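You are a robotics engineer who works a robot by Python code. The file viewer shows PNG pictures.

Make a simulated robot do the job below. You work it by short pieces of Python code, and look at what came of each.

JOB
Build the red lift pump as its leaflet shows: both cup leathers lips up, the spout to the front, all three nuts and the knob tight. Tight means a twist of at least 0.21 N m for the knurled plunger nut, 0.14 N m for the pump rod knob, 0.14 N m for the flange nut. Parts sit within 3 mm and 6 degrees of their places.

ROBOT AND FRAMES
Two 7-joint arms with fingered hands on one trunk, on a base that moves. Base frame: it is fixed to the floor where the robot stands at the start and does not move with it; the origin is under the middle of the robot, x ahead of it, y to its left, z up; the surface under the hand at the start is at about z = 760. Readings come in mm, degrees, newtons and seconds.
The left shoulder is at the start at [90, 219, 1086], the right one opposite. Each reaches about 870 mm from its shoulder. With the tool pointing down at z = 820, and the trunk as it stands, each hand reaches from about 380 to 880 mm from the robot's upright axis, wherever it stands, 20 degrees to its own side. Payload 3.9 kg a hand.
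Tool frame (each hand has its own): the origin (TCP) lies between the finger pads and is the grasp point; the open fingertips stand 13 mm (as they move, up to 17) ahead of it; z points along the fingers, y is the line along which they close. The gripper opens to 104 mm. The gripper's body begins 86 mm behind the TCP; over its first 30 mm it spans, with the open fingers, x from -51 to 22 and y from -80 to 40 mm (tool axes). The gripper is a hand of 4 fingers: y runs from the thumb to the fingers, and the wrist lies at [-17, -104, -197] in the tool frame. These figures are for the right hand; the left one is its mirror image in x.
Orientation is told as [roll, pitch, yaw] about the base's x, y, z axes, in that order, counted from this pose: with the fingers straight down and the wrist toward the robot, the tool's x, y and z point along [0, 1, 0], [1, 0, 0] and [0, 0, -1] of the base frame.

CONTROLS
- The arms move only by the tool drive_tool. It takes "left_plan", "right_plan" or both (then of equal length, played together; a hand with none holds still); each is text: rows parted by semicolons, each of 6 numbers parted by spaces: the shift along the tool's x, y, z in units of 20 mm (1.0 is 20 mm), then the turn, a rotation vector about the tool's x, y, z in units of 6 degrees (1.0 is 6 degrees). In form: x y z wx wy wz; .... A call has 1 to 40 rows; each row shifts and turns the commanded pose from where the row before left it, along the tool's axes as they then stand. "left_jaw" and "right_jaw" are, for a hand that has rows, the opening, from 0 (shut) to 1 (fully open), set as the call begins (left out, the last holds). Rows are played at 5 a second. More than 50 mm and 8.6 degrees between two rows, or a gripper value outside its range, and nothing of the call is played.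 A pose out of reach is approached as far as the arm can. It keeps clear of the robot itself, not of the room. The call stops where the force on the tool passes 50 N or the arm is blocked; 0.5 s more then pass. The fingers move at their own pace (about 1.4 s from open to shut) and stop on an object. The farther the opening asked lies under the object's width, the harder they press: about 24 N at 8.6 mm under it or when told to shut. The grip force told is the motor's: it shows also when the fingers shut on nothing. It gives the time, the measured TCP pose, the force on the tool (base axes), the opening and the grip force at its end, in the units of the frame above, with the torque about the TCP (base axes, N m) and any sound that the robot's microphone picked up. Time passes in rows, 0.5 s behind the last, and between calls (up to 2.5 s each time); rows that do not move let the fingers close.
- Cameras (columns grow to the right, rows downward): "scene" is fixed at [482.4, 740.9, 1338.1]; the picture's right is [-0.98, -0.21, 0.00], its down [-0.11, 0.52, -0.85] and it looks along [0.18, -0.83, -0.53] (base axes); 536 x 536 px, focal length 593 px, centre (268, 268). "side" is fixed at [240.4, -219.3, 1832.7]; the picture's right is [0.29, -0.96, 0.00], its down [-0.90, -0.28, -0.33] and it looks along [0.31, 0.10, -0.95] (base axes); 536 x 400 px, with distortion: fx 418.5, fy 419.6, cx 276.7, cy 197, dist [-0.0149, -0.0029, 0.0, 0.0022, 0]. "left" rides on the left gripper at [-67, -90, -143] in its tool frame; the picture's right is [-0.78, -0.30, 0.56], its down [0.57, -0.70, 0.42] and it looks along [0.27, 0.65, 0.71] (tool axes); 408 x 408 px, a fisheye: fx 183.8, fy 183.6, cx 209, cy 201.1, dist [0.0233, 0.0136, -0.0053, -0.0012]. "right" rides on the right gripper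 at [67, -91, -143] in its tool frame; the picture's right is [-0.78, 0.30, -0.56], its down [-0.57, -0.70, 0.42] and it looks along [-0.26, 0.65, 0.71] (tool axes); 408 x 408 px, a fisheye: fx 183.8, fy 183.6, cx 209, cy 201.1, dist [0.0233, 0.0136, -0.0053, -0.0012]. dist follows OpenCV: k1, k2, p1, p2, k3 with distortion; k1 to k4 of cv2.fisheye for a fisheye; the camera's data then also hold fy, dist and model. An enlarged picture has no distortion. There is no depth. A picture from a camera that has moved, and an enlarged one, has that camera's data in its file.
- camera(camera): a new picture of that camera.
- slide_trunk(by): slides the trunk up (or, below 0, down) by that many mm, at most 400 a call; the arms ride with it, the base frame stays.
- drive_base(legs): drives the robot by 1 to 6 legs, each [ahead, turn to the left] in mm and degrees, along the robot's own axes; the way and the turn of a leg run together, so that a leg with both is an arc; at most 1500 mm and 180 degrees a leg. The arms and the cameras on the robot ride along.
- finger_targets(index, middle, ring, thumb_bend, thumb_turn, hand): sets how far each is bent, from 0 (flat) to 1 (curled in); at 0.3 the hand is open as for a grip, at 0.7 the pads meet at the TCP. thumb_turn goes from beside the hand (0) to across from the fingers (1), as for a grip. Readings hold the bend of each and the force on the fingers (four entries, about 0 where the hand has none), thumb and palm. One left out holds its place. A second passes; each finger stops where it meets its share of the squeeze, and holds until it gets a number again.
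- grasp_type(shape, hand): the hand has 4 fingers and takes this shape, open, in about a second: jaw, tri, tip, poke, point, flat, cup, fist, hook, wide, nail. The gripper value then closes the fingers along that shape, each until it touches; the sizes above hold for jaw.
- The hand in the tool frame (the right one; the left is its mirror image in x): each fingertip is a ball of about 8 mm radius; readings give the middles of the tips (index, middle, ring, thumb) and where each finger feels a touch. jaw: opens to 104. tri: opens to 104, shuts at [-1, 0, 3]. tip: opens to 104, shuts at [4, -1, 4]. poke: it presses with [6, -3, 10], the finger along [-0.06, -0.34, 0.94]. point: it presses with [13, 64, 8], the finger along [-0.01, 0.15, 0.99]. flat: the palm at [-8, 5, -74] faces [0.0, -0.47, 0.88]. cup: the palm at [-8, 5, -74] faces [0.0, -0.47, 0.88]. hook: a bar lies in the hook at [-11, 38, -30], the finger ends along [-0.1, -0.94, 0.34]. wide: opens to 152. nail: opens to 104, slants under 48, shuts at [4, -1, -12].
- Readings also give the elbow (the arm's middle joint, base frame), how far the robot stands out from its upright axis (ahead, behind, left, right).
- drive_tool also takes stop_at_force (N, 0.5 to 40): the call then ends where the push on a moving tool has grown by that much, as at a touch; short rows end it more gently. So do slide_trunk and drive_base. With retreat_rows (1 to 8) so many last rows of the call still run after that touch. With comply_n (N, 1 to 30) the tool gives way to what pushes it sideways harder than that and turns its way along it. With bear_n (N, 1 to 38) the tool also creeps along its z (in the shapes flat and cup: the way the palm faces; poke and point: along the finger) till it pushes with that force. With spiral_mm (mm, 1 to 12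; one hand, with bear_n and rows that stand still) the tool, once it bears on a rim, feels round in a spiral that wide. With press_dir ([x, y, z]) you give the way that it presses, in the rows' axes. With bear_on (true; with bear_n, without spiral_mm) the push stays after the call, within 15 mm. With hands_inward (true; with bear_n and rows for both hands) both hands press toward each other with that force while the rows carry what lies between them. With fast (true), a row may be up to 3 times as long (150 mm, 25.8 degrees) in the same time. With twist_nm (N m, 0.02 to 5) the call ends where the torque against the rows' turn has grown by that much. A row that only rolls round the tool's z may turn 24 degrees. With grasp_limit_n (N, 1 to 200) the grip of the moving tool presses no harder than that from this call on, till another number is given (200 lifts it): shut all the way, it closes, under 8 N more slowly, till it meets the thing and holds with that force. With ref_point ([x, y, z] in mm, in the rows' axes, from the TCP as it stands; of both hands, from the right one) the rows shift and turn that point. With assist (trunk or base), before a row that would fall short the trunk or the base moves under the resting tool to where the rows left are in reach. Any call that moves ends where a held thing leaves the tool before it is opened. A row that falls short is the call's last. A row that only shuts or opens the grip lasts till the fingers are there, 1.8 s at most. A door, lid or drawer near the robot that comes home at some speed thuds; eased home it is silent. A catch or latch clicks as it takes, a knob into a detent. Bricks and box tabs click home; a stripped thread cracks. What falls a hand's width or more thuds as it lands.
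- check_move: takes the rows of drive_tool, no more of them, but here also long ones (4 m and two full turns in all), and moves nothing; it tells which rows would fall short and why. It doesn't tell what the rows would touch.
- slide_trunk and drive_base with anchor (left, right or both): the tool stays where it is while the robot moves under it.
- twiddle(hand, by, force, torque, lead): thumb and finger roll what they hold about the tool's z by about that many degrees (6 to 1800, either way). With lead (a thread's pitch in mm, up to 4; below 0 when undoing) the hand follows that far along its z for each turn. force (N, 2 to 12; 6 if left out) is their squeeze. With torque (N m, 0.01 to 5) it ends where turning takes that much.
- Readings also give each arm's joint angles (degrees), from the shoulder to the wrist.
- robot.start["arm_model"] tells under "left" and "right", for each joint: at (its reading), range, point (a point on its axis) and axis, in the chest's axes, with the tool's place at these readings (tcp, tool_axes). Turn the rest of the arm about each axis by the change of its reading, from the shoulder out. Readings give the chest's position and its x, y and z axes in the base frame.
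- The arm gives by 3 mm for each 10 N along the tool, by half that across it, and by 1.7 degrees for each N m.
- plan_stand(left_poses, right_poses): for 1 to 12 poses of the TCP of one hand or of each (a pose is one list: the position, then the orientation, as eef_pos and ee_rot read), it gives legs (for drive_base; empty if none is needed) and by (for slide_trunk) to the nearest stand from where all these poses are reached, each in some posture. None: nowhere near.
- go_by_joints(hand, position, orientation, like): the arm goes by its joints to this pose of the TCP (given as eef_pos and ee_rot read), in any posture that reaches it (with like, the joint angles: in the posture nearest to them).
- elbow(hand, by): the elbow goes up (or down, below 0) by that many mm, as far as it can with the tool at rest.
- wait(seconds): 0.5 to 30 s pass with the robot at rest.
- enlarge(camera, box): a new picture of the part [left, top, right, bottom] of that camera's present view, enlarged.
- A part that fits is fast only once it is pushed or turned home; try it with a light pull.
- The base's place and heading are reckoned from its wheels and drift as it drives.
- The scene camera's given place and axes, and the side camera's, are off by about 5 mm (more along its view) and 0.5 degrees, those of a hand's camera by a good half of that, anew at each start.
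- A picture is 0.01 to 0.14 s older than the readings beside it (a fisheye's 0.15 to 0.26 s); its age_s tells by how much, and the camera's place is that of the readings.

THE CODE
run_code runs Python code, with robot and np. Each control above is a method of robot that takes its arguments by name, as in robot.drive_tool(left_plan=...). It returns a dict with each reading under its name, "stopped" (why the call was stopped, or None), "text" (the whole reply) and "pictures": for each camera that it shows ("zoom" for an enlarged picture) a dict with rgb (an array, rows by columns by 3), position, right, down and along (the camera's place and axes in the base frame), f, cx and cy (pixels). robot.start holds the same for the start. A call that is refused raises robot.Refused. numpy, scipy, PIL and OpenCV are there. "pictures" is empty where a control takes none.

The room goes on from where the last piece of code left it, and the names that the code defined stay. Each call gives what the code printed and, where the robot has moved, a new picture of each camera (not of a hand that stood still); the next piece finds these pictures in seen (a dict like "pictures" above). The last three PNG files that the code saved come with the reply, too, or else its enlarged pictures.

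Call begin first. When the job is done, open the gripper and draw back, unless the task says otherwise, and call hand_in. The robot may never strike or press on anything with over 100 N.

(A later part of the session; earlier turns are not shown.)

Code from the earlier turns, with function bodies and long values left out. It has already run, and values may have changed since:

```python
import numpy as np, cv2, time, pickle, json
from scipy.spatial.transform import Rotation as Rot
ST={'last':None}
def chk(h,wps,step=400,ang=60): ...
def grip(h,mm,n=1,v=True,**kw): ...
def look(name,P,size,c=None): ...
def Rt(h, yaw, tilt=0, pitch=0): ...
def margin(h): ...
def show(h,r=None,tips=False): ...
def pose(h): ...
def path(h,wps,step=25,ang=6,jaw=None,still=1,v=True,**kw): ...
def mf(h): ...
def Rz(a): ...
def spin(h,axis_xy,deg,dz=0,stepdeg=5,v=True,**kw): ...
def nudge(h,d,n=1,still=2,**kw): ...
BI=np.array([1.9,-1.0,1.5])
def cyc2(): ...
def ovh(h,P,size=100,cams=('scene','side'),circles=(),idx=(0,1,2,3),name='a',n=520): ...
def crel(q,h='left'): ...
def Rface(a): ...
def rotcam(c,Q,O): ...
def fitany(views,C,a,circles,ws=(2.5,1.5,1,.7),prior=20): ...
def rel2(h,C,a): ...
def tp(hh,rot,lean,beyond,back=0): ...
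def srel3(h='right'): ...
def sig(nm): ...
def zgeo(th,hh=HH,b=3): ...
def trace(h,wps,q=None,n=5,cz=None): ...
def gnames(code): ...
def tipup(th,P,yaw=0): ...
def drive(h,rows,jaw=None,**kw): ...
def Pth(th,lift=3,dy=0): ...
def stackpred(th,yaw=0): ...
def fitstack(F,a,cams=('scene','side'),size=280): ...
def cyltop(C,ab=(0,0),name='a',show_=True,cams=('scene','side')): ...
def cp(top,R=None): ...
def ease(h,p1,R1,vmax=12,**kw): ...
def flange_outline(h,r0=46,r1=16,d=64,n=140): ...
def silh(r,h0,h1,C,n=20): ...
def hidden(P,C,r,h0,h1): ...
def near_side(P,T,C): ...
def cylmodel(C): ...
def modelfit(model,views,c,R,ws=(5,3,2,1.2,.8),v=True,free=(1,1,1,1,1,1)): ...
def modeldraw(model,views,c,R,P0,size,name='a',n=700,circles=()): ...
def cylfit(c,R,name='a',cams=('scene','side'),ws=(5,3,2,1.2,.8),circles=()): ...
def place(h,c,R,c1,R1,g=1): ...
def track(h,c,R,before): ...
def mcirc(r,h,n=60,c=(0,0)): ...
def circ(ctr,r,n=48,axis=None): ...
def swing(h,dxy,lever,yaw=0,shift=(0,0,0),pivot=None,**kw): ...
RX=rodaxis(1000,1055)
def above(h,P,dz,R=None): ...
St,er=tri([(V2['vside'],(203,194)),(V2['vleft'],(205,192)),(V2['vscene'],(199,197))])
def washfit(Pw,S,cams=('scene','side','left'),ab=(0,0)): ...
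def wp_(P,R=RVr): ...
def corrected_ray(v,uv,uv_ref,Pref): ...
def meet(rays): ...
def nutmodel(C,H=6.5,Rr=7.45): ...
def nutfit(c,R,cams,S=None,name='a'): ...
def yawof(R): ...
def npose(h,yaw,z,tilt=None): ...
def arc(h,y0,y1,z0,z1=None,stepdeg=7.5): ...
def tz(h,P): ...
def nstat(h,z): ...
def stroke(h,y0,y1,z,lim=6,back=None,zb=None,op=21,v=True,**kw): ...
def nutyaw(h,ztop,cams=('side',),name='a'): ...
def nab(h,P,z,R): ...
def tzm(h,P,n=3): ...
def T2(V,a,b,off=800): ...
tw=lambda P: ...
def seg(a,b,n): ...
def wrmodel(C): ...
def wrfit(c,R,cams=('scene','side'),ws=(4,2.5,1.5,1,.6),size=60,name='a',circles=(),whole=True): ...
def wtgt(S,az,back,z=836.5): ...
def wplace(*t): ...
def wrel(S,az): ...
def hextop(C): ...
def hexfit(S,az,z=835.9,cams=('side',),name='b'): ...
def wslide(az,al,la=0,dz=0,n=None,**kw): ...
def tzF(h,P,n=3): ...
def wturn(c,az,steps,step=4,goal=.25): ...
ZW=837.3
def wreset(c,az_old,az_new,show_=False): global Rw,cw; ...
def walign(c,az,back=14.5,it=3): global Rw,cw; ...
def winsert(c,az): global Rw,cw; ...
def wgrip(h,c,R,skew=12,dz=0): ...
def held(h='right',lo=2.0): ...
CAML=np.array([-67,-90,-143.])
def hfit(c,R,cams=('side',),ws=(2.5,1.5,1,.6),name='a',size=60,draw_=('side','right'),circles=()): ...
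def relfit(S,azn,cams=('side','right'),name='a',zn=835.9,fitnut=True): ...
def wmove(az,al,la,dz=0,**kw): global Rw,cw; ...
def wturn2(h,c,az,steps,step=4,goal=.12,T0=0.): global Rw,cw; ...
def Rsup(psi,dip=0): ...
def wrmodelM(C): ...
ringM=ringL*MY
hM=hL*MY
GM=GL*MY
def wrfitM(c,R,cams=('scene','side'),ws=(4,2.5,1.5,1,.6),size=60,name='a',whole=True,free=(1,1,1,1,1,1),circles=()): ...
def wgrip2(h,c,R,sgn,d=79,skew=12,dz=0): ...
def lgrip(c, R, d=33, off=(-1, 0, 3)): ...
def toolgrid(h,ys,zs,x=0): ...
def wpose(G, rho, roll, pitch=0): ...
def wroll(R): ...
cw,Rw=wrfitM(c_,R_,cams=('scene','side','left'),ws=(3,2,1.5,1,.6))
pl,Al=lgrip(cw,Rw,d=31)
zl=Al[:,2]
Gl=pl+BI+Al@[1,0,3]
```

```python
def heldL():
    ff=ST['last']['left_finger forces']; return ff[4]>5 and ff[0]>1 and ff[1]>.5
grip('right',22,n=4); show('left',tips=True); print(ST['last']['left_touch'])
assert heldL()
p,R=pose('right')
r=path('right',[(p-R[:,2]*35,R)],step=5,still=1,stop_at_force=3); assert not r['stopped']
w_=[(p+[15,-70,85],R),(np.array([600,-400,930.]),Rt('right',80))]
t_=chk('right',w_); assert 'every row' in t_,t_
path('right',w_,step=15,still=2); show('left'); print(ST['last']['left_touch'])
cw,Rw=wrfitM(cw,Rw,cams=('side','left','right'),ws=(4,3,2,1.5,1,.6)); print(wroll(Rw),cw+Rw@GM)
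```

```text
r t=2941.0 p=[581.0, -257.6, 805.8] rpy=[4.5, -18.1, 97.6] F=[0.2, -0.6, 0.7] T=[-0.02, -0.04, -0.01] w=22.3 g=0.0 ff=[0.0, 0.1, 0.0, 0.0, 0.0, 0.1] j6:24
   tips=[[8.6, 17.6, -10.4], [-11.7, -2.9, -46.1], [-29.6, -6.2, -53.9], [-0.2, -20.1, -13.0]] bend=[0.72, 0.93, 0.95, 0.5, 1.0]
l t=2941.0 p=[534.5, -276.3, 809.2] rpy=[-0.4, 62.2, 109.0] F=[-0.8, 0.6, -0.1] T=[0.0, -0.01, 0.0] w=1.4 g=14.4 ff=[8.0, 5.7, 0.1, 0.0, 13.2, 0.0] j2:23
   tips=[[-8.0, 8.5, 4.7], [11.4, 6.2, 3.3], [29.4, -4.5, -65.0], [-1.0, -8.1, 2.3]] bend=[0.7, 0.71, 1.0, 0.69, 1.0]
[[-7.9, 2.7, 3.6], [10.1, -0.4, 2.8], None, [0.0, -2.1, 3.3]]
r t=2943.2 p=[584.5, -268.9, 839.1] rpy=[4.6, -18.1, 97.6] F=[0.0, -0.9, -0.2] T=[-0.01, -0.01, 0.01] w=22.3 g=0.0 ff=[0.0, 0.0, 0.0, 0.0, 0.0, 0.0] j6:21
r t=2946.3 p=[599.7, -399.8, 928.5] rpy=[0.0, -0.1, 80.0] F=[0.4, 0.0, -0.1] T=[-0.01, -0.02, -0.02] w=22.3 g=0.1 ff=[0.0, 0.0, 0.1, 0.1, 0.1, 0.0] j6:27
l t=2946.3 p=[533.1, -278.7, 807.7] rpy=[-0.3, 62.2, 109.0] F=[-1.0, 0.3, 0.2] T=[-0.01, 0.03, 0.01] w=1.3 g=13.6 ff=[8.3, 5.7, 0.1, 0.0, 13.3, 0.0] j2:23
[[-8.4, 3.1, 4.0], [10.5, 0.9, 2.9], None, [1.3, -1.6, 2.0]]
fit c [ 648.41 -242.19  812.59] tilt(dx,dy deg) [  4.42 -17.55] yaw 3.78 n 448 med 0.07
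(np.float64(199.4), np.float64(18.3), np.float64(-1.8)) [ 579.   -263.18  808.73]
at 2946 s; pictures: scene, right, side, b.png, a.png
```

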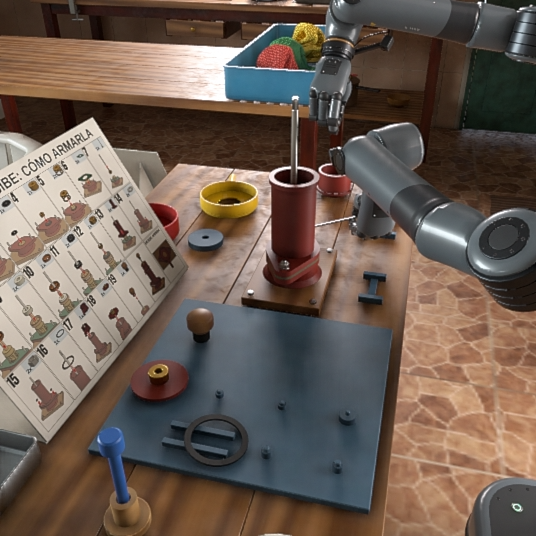

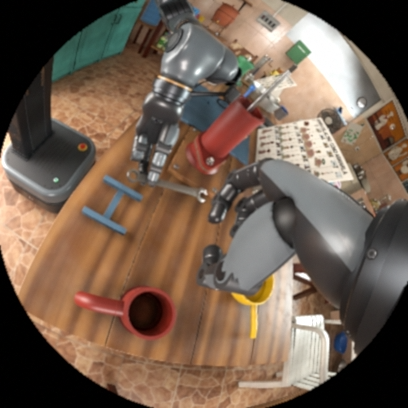

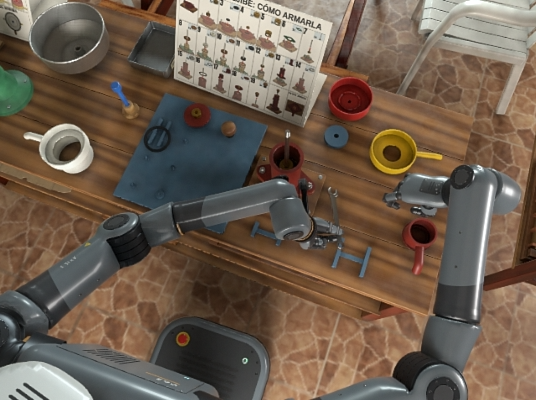

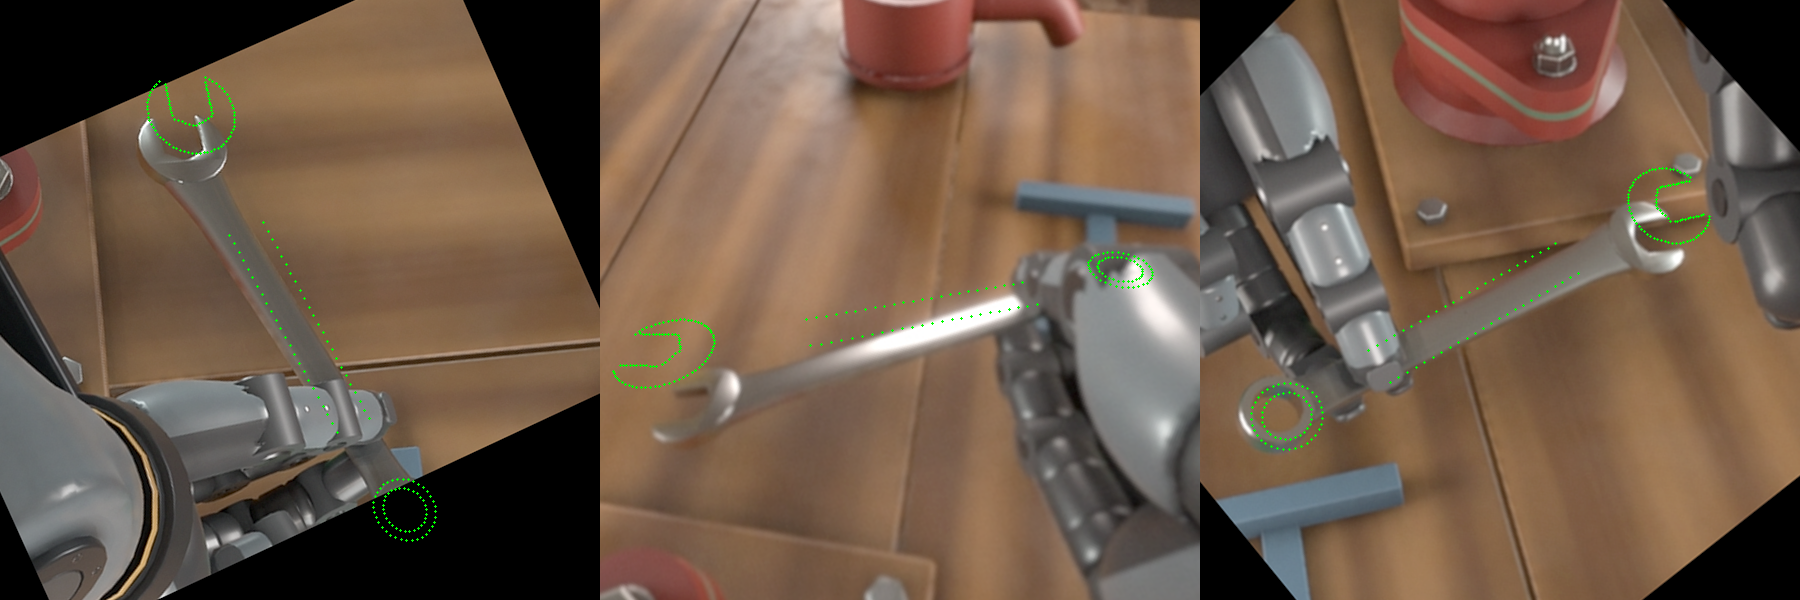

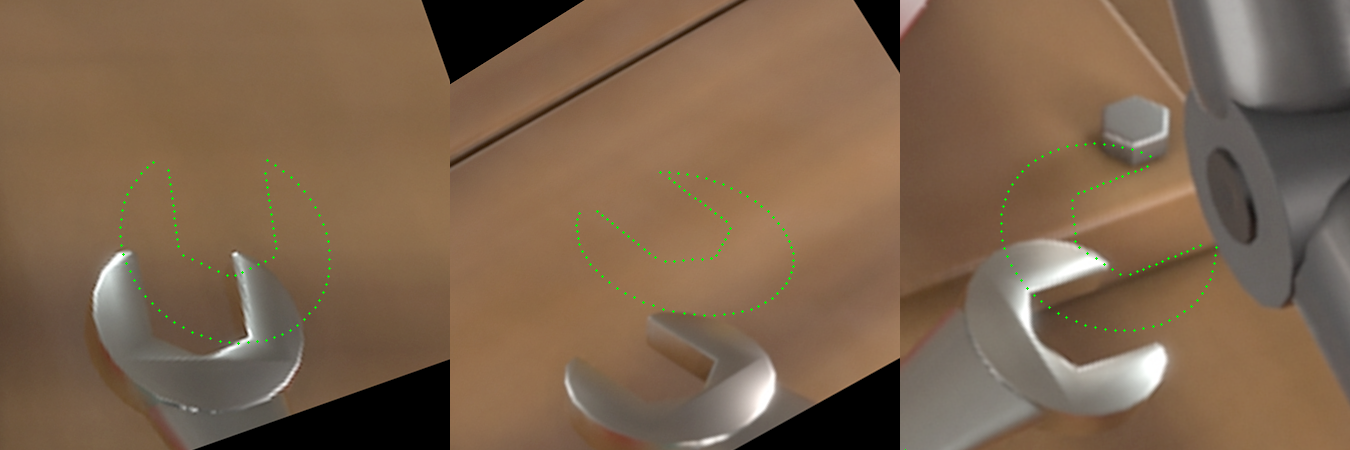

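```python
def pitched(c,R,deg,piv):
    h=R@hM/np.linalg.norm(hM); l=np.cross(R[:,2],h); Q=Rot.from_rotvec(np.radians(deg)*l).as_matrix(); return piv+Q@(c-piv),Q@R
c_,R_=wpose((579,-264,810),199,28)
c_,R_=pitched(c_,R_,9,Gl)
M=c_+R_@(ringM/2); 
cw,Rw=wrfitM(c_,R_,cams=('side','left','right'),ws=(5,4,3,2,1.5,1,.6)); print(wroll(Rw),cw+Rw@GM)
```

```text
fit c [ 644.04 -237.76  792.77] tilt(dx,dy deg) [ 14.96 -20.78] yaw 5.87 n 735 med 0.1
(np.float64(201.1), np.float64(25.4), np.float64(7.2)) [ 575.53 -260.52  800.62]
at 2946 s; pictures: b.png, a.png
```

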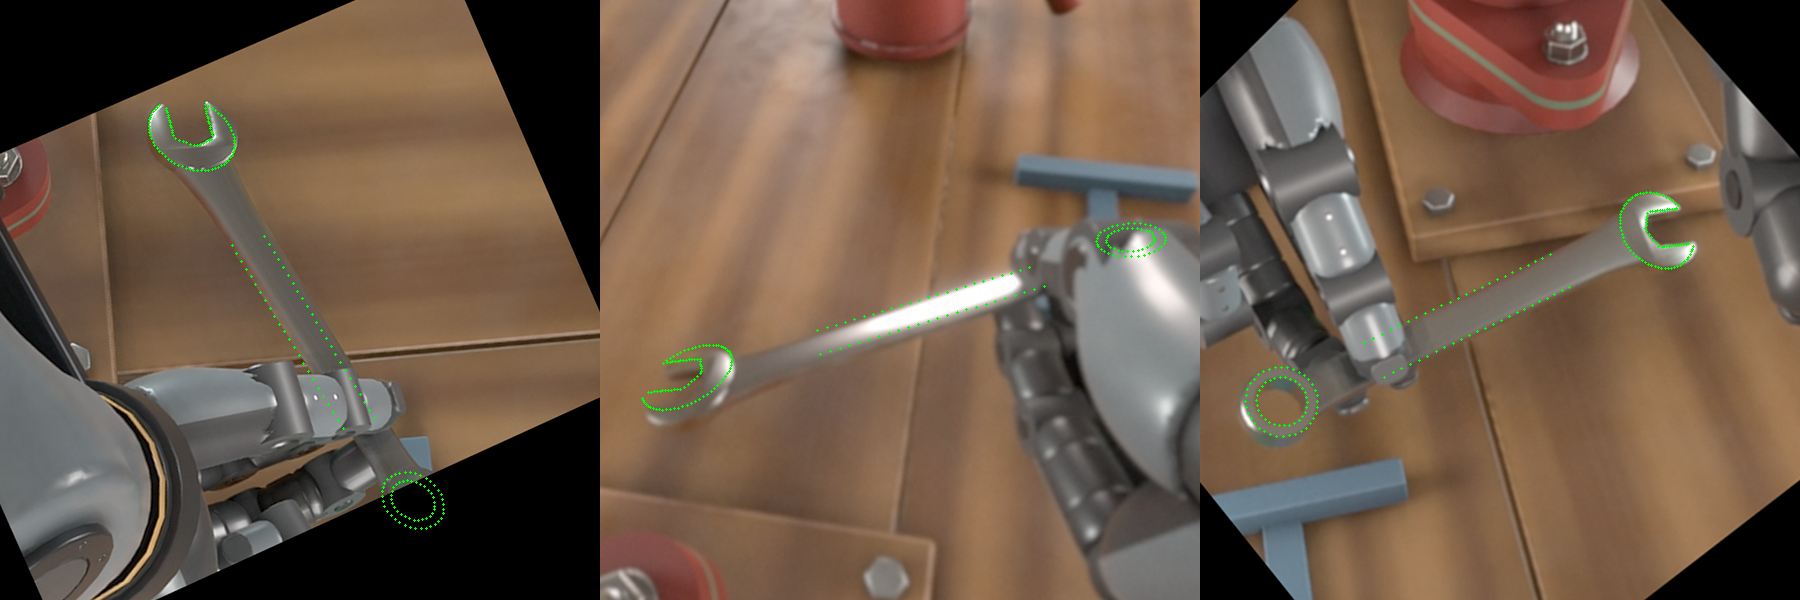

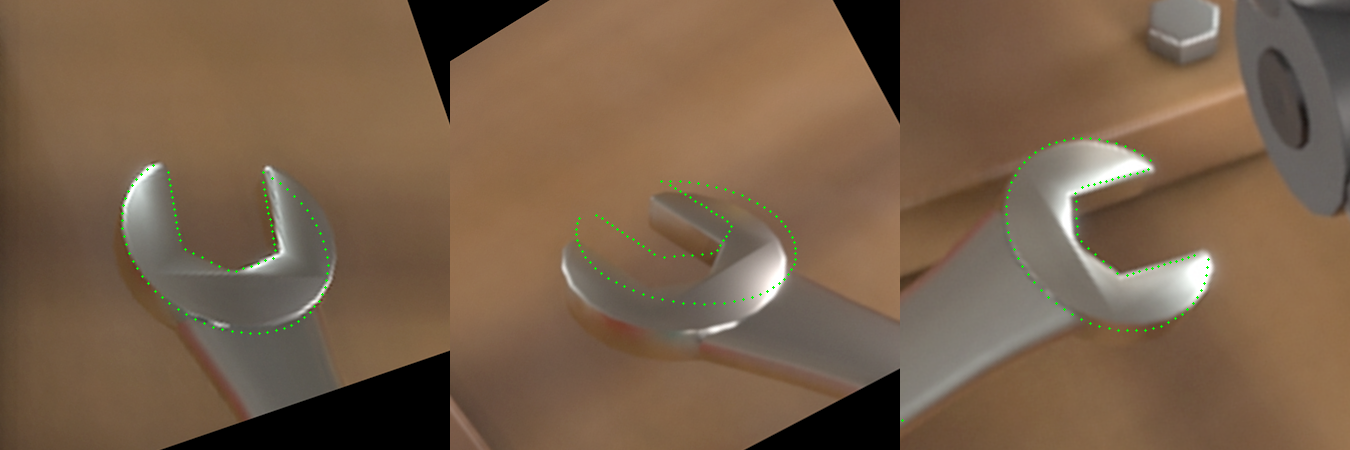

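```python
grip('left',0,n=4,grasp_limit_n=19); print(ST['last']['left_touch'])
def wjaw(c,rho):
    return np.array(c,float),Rz(rho-195.5)
bf=pose('left')
w_=[place('left',cw,Rw,cw+[-8,0,25],Rw),place('left',cw,Rw,*wjaw((610,-240,862),204)),place('left',cw,Rw,*wjaw((555,-215,870),210)),place('left',cw,Rw,*wjaw((550,-80,870),208)),place('left',cw,Rw,*wjaw((585,-45,868),204.5))]
for p_,R_ in w_: print(p_.round(0),'cam',(p_+R_@CAML).round(0),np.linalg.norm((p_+R_@CAML)[:2]-RX).round(0))
t_=chk('left',w_); assert 'every row' in t_,t_
r=path('left',w_[:3],step=8,ang=3,still=2,stop_at_force=4); assert heldL() and not r['stopped']
r=path('left',w_[3:],step=12,ang=3,still=3); print(heldL(),ST['last']['left_touch'],ST['last']['left_joint angles'])
c_,R_=track('left',cw,Rw,bf)
M=c_+R_@(ringM/2); Vs=[look(k,M,200) for k in ('scene','side','left')]
modeldraw(wrmodelM,Vs,c_,R_,M,190,name='a',n=600)
```

```text
l t=2947.1 p=[533.0, -278.5, 808.0] rpy=[-0.4, 62.2, 109.0] F=[-0.6, 0.0, 0.1] T=[0.02, 0.03, 0.04] w=0.5 g=18.9 ff=[11.0, 7.5, 0.0, 0.0, 17.8, 0.0] j2:23
   tips=[[-6.8, 8.5, 3.9], [10.9, 6.1, 3.9], [29.4, -4.5, -65.0], [0.1, -8.3, 2.1]] bend=[0.69, 0.7, 1.0, 0.69, 1.0]
[[-8.1, 4.1, 4.2], [10.3, 1.3, 2.5], None, [1.3, -1.5, 3.1]]
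[ 526. -277.  834.] cam [ 561. -176.  980.] 93.0
[ 502. -287.  862.] cam [ 488. -138.  965.] 143.0
[ 452. -273.  870.] cam [ 423. -126.  973.] 206.0
[ 445. -134.  870.] cam [421.  13. 973.] 242.0
[477. -93. 868.] cam [462.  56. 971.] 236.0
l t=2952.8 p=[451.2, -272.4, 870.4] rpy=[-74.5, 82.3, 47.8] F=[0.2, 0.0, -0.6] T=[-0.01, 0.03, 0.01] w=0.6 g=18.5 ff=[11.3, 8.0, 0.0, 0.0, 18.4, 0.1] j5:8
l t=2956.9 p=[476.4, -93.9, 868.9] rpy=[-74.6, 82.1, 42.3] F=[0.1, -0.1, 0.0] T=[0.01, 0.03, 0.02] w=0.5 g=18.5 ff=[11.1, 7.7, 0.1, 0.0, 17.9, 0.1] j4:27
True [[-8.0, 3.8, 4.4], [9.8, 0.9, 2.5], None, [-0.7, -2.3, 3.5]] [50.7, 51.1, -65.8, 116.7, -133.8, 38.5, 16.1]
at 2957 s; pictures: scene, left, side, a.png
```

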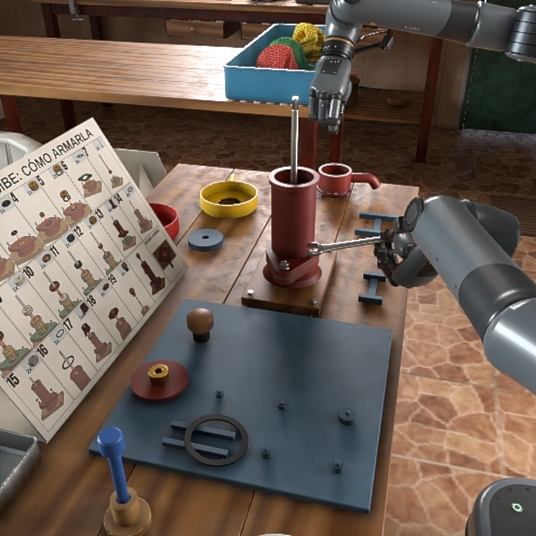

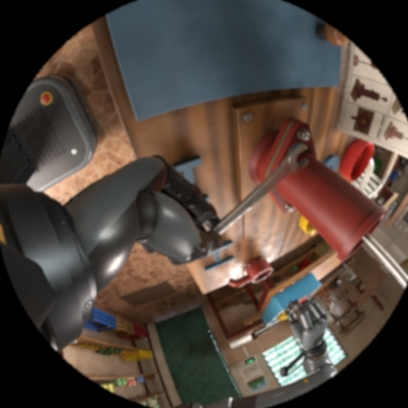

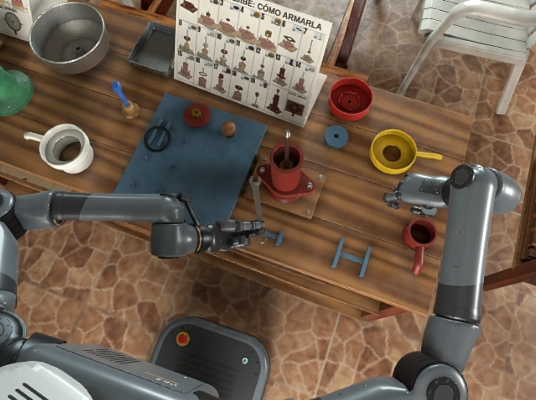

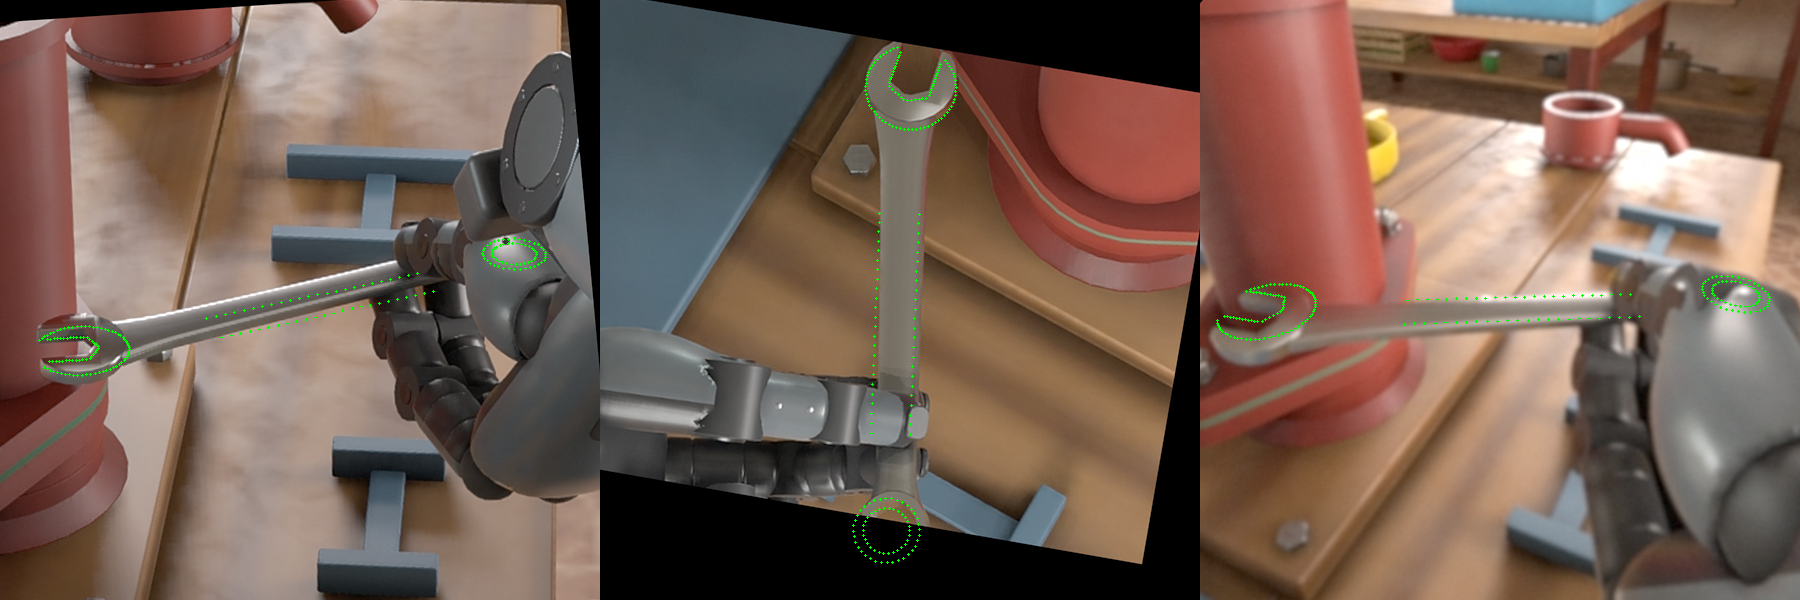

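```python
G_=c_+R_@GM
c1,R1=wpose(G_+[1,0,4],204.5,-9,1.5)
cw,Rw=wrfitM(c1,R1,cams=('scene','side'),ws=(3,2,1.5,1,.6),name='a'); print(wroll(Rw),cw+Rw@GM)
cL,azL=hexfit(St,9,cams=('side','scene'),name='c')
```

```text
fit c [585.75 -44.86 871.68] tilt(dx,dy deg) [-2.32  7.03] yaw 10.04 n 538 med 0.1
(np.float64(206.4), np.float64(-7.4), np.float64(1.1)) [519.74 -75.08 870.1 ]
fit c [630.88 -47.45 835.9 ] tilt(dx,dy deg) [0. 0.] yaw 9.08 n 144 med 0.13
at 2957 s; pictures: b.png, a.png, c.png
```

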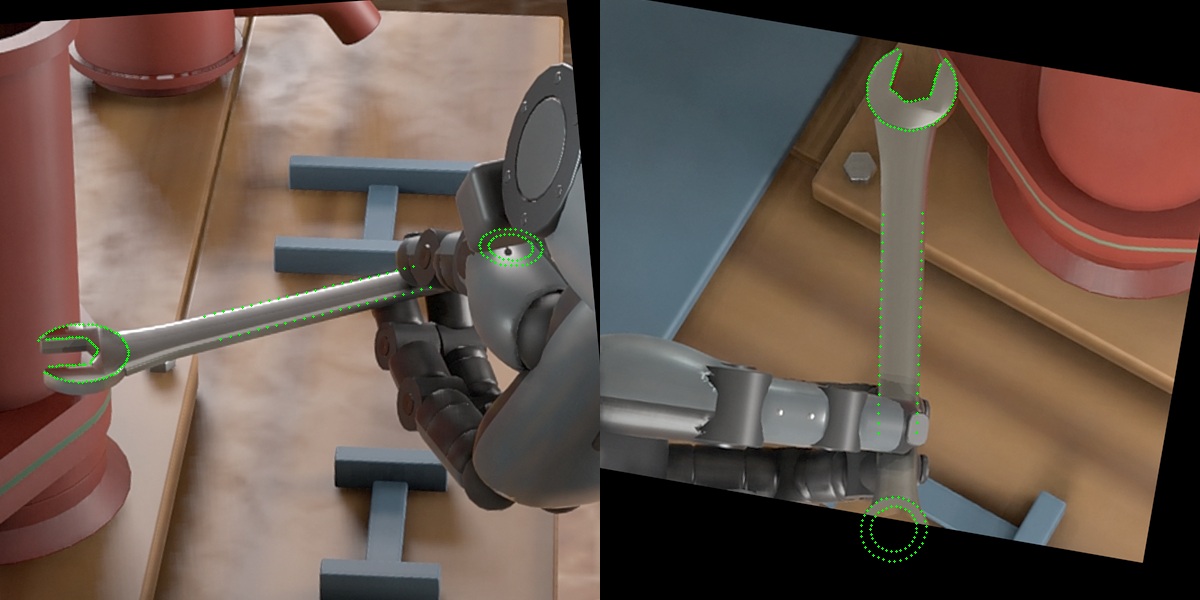

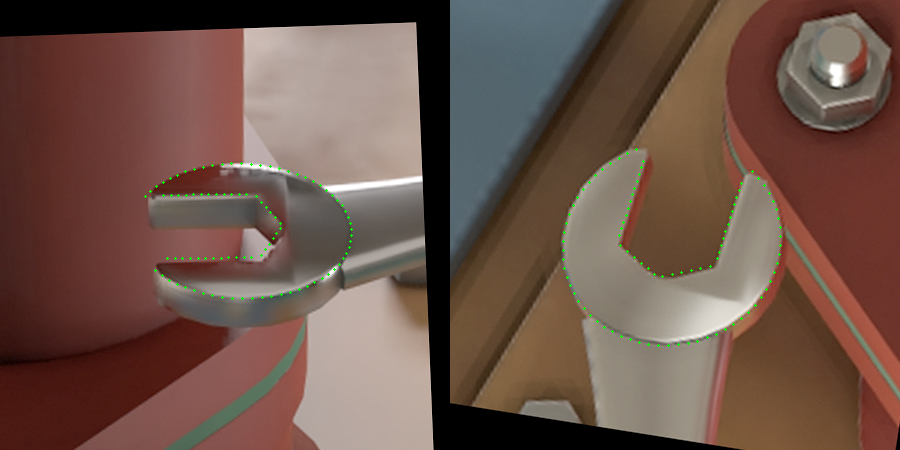

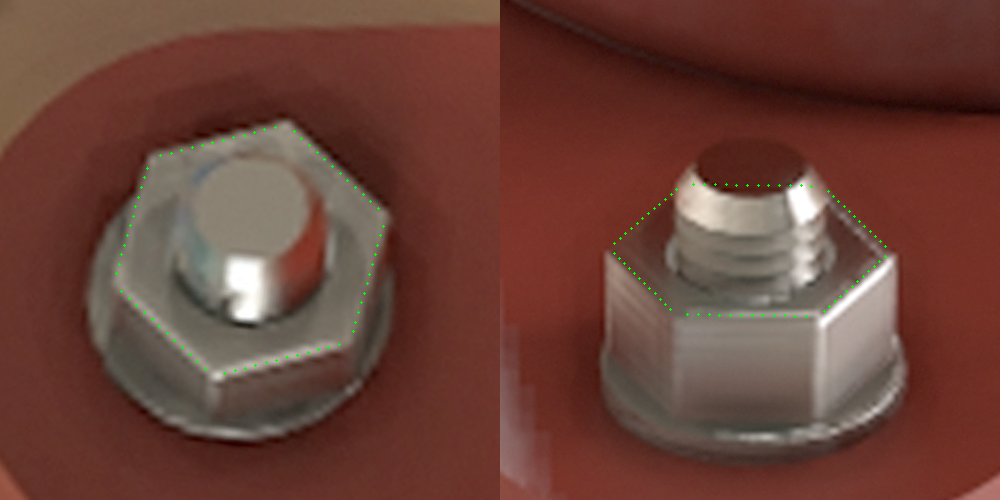

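```python
def lgo(c,R,step=4,ang=2,sf=3,still=4,chk_=True):
    global cw,Rw
    bf=pose('left'); w_=[place('left',cw,Rw,c,R)]
    if chk_: t_=chk('left',w_); assert 'every row' in t_,t_
    r=path('left',w_,step=step,ang=ang,still=still,stop_at_force=sf,v=False); cw,Rw=track('left',cw,Rw,bf)
    assert heldL(),'grip changed'
    if r['stopped']: print(r['stopped'])
    return r
def lfit(S,az,size=50,whole=False,ws=(2.5,1.5,1,.6)):
    global cw,Rw
    cw,Rw=wrfitM(cw,Rw,cams=('scene','side'),ws=ws,whole=whole,size=size); print('rho,roll,pitch',[float(x) for x in wroll(Rw)]); return wrel(S,az)
lgo(*wtgt(cL,9.1,28,ZW+10)); lfit(cL,9.1)
lgo(*wtgt(cL,9.1,20,ZW+.3)); lfit(cL,9.1); show('left')
```

```text
fit c [602.38 -51.38 846.63] tilt(dx,dy deg) [ 0.63 -0.89] yaw 9.09 n 551 med 0.12
rho,roll,pitch [205.6, 1.1, 0.2]
rel along,lat,z [-28.77   0.63 846.63] yaw err -0.01
fit c [612.11 -50.78 838.97] tilt(dx,dy deg) [-0.37  0.01] yaw 9.04 n 552 med 0.13
rho,roll,pitch [205.5, -0.2, -0.3]
rel along,lat,z [-19.06  -0.32 838.97] yaw err -0.06
l t=2961.3 p=[502.1, -98.0, 832.0] rpy=[-46.5, 77.7, 69.4] F=[0.3, 0.0, -1.0] T=[-0.03, 0.03, -0.03] w=0.5 g=18.5 ff=[11.1, 7.8, 0.0, 0.0, 18.0, 0.1] j5:35
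at 2961 s; pictures: scene, left, side, a.png
```

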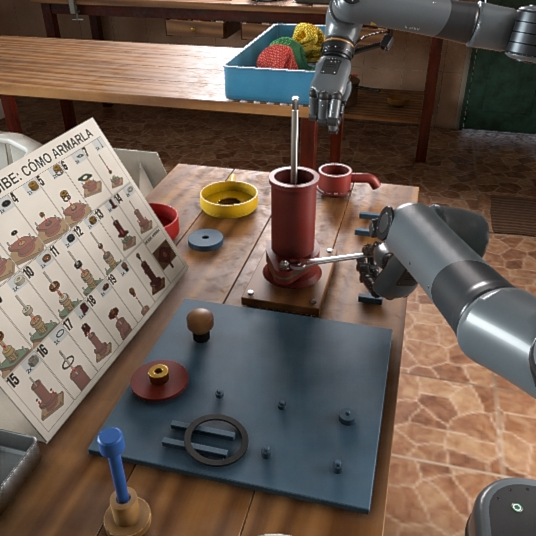

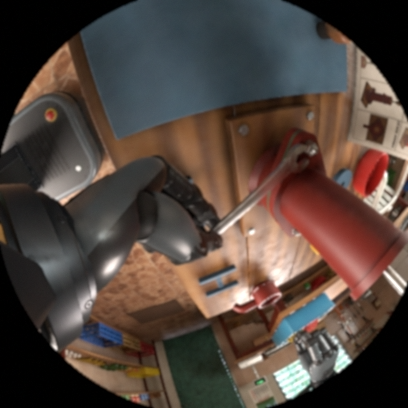

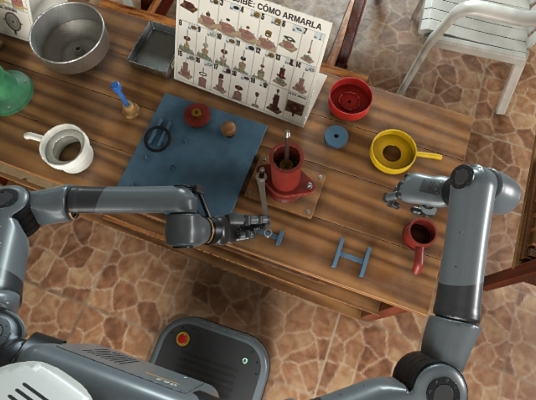

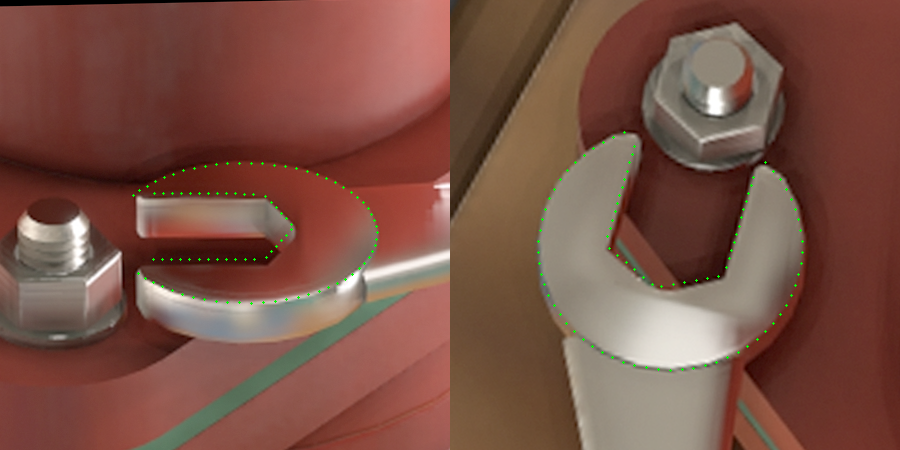

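```python
def lslide(az,al,la=0,dz=0,n=None,still=4,sf=3):
    global cw,Rw
    bf=pose('left'); d=Rz(az)@np.array([al,la,dz]); r=nudge('left',d,n=n or max(1,int(abs(al)/1.2)),still=still,stop_at_force=sf)
    cw,Rw=track('left',cw,Rw,bf); assert heldL(),'grip changed'
    if r['stopped']: print(r['stopped'])
    return r
def lalign(S,az,back=15,it=4):
    d=wrel(S,az)
    for i in range(it):
        if i and abs(d[1])<.3 and abs(d[2]-ZW)<.6 and abs(d[0]+back)<1.5: break
        lslide(az,-back-d[0],-d[1],ZW-d[2]); d=lfit(S,az)
    return d
d=lalign(cL,9.1)
```

```text
rel along,lat,z [-19.06  -0.32 838.97] yaw err -0.06
fit c [615.53 -50.59 838.12] tilt(dx,dy deg) [-0.45 -0.83] yaw 8.7 n 534 med 0.13
rho,roll,pitch [205.2, 0.6, -0.8]
rel along,lat,z [-15.66  -0.67 838.12] yaw err -0.4
fit c [616.47 -49.49 836.71] tilt(dx,dy deg) [-0.41 -0.87] yaw 8.72 n 532 med 0.13
rho,roll,pitch [205.2, 0.6, -0.7]
rel along,lat,z [-14.55   0.27 836.71] yaw err -0.38
at 2964 s; pictures: scene, left, side, a.png
```

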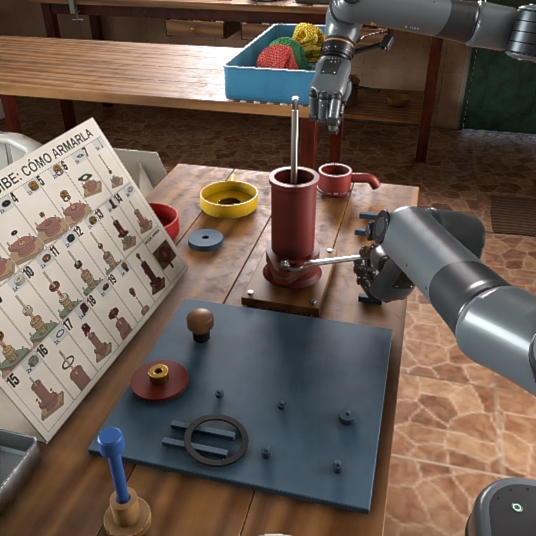

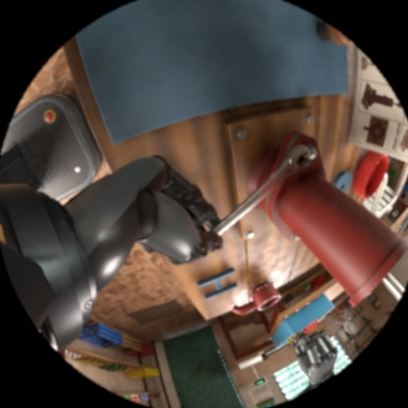

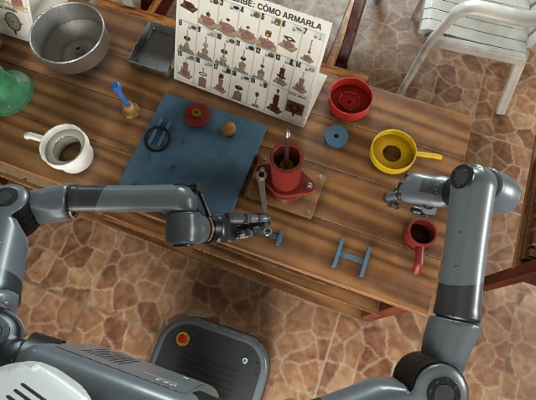

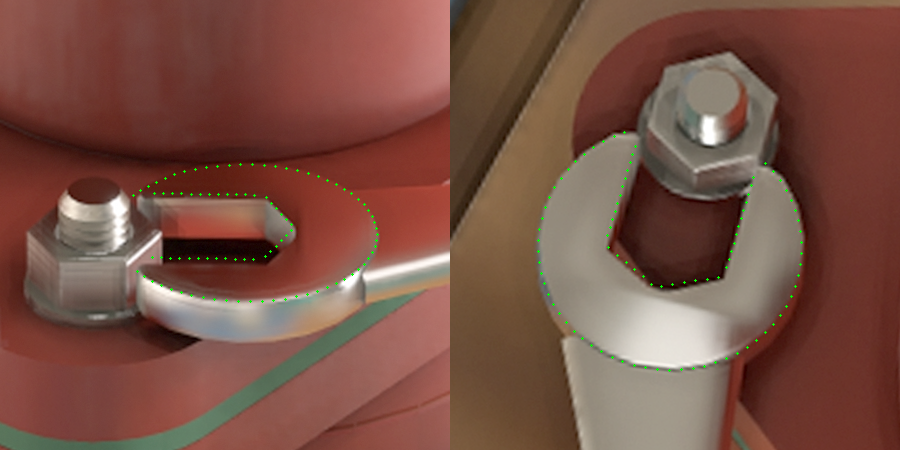

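```python
r=lslide(9.1,6,-.2,.3); print(mf('left'))
if not r['stopped']:
    d=lfit(cL,9.1); r=lslide(9.1,-d[0]-.3,0,0); print(mf('left'))
d=lfit(cL,9.1); print(tzF('left',np.r_[cL[:2],833]))
```

```text
[-0.03, -0.01, -0.33]
fit c [621.76 -49.09 837.07] tilt(dx,dy deg) [-0.48 -0.69] yaw 9.19 n 523 med 0.13
rho,roll,pitch [205.7, 0.4, -0.7]
rel along,lat,z [ -9.27  -0.18 837.07] yaw err 0.09
[-0.18, 0.16, -0.75]
fit c [630.65 -47.59 837.57] tilt(dx,dy deg) [-0.47 -0.75] yaw 8.88 n 516 med 0.09
rho,roll,pitch [205.4, 0.5, -0.7]
rel along,lat,z [ -0.25  -0.1  837.57] yaw err -0.22
(-0.013, array([-0.14,  0.24, -0.7 ]))
at 2970 s; pictures: scene, left, side, a.png
```

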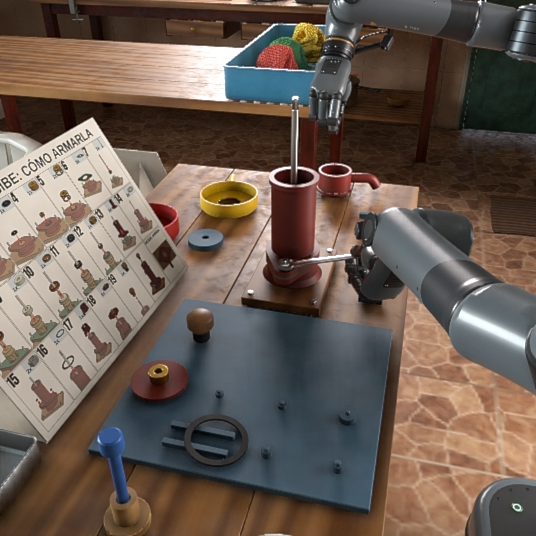

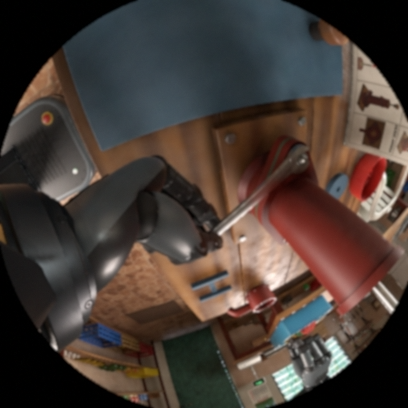

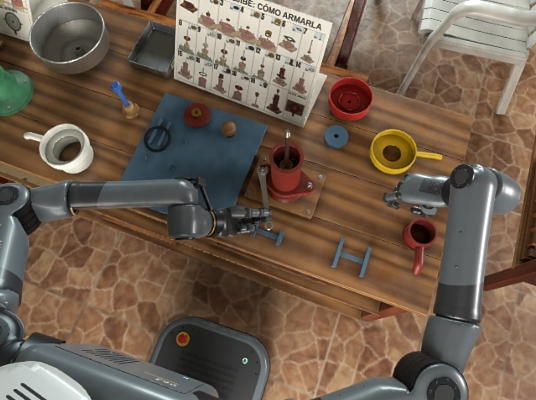

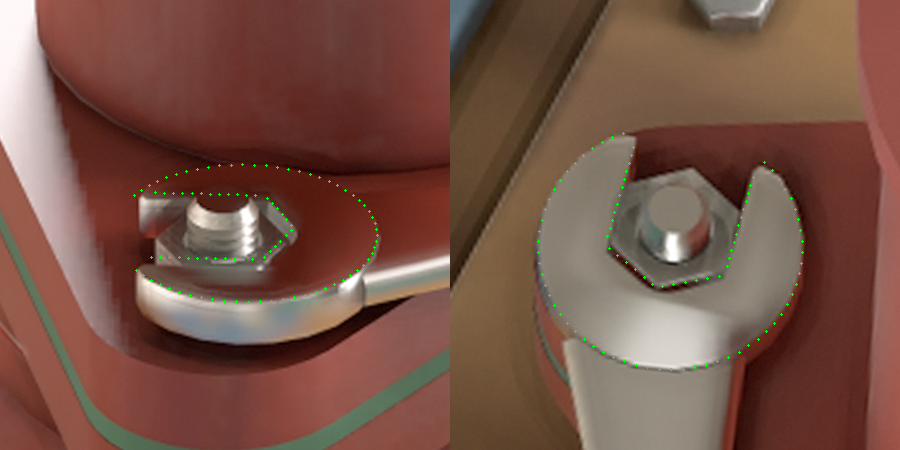

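```python
def lturn(S,az,steps,step=4,goal=.2,T0=0.):
    global cw,Rw
    P=np.r_[S[:2],833]
    p,R=pose('left'); c=np.r_[S[:2]-BI[:2],p[2]]
    w_=[(c+Rz(-a)@(p-c),Rz(-a)@R) for a in np.arange(1,steps+1)*step]; t_=chk('left',w_); assert 'every row' in t_,t_
    for k in range(steps):
        bf=pose('left')
        r=spin('left',S[:2]-BI[:2],-step,stepdeg=1,v=False,still=1,stop_at_force=6); F0=r['left_contact_force']; T_,F_=tzF('left',P,n=2); az-=step
        cw,Rw=track('left',cw,Rw,bf)
        L=ST['last']; print(k,'hand az',round(az,1),'T',T_,F_,F0,L['left_finger forces'],margin('left'),r['stopped'] or '')
        if T_-T0>goal or r['stopped'] or not heldL(): break
    return az
az=lturn(cL,9.1,6)
d=lfit(cL,az)
```

```text
0 hand az 5.1 T 0.046 [-0.22 -0.36 -1.01] [-0.3, -0.2, -0.1] [10.9, 7.4, 0.0, 0.0, 17.5, 0.1] j4:42 
1 hand az 1.1 T 0.174 [-0.09 -1.38 -0.62] [0.0, -0.9, 0.1] [10.6, 7.1, 0.0, 0.0, 17.2, 0.0] j4:43 
2 hand az -2.9 T 0.179 [-1.08 -1.76 -0.7 ] [-1.3, -1.4, -1.9] [10.5, 7.3, 0.1, 0.0, 17.1, 0.1] j4:44 
3 hand az -6.9 T 0.162 [ 0.44 -1.46 -0.69] [1.1, -0.7, -1.2] [11.5, 7.2, 0.0, 0.1, 18.1, 0.1] j4:45 
4 hand az -10.9 T 0.227 [ 0.88 -1.9  -0.66] [0.4, -2.0, -1.0] [11.7, 7.2, 0.0, 0.1, 18.0, 0.1] j4:47 
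fit c [630.75 -47.41 836.86] tilt(dx,dy deg) [-0.2  -0.83] yaw -10.29 n 515 med 0.11
rho,roll,pitch [186.2, 0.8, -0.3]
rel along,lat,z [ -0.13   0.02 836.86] yaw err 0.61
at 2982 s; pictures: scene, left, side, a.png
```

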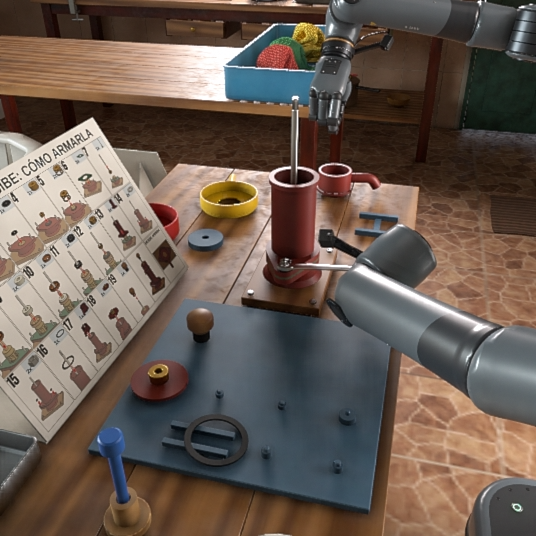

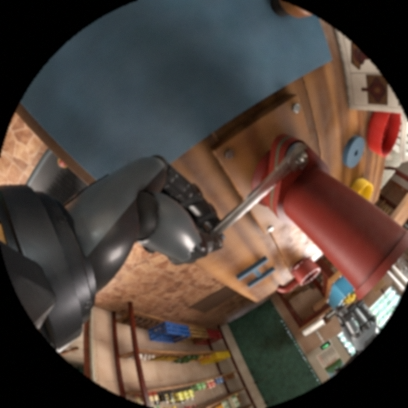

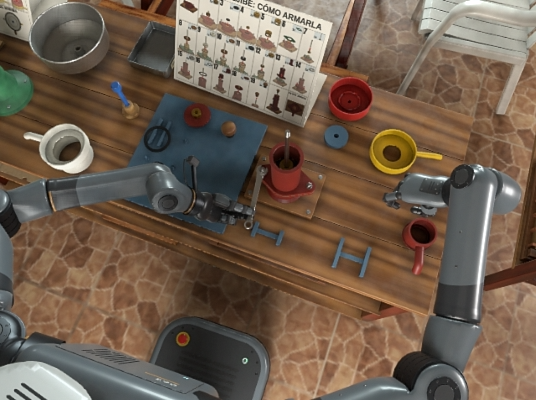

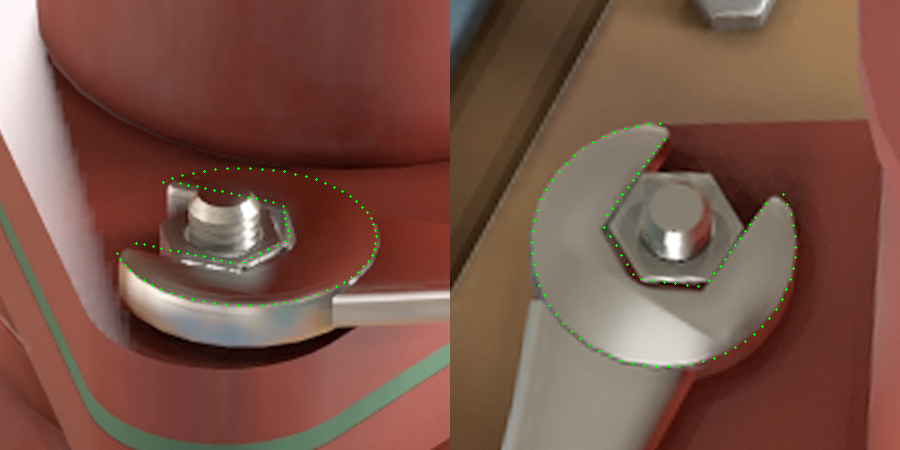

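```python
az=lturn(cL,az,4,step=3,goal=.275)
d=lfit(cL,az); cL2,azL=hexfit(cL,az+2.5,cams=('side',),name='c')
```

```text
0 hand az -13.9 T 0.215 [ 0.6  -1.65 -0.8 ] [0.1, -1.8, -0.8] [11.6, 7.2, 0.0, 0.1, 18.2, 0.1] j4:48 
1 hand az -16.9 T 0.193 [ 1.66 -1.74 -0.68] [2.1, -1.4, 0.1] [11.2, 7.4, 0.0, 0.1, 18.1, 0.0] j4:50 
2 hand az -19.9 T 0.206 [ 0.8  -2.02 -0.6 ] [1.5, -2.0, -0.6] [11.2, 7.5, 0.0, 0.0, 18.1, 0.0] j4:52 
3 hand az -22.9 T 0.237 [ 0.16 -1.98 -0.64] [-0.1, -1.4, -1.3] [10.6, 7.6, 0.1, 0.0, 17.6, 0.0] j4:54 
fit c [630.45 -47.16 836.88] tilt(dx,dy deg) [-0.18 -0.82] yaw -22.15 n 488 med 0.12
rho,roll,pitch [174.3, 0.8, -0.1]
rel along,lat,z [ -0.51   0.09 836.88] yaw err 0.75
fit c [630.99 -47.38 835.9 ] tilt(dx,dy deg) [0. 0.] yaw -18.07 n 72 med 0.11
at 2990 s; pictures: scene, left, side, a.png, c.png
```

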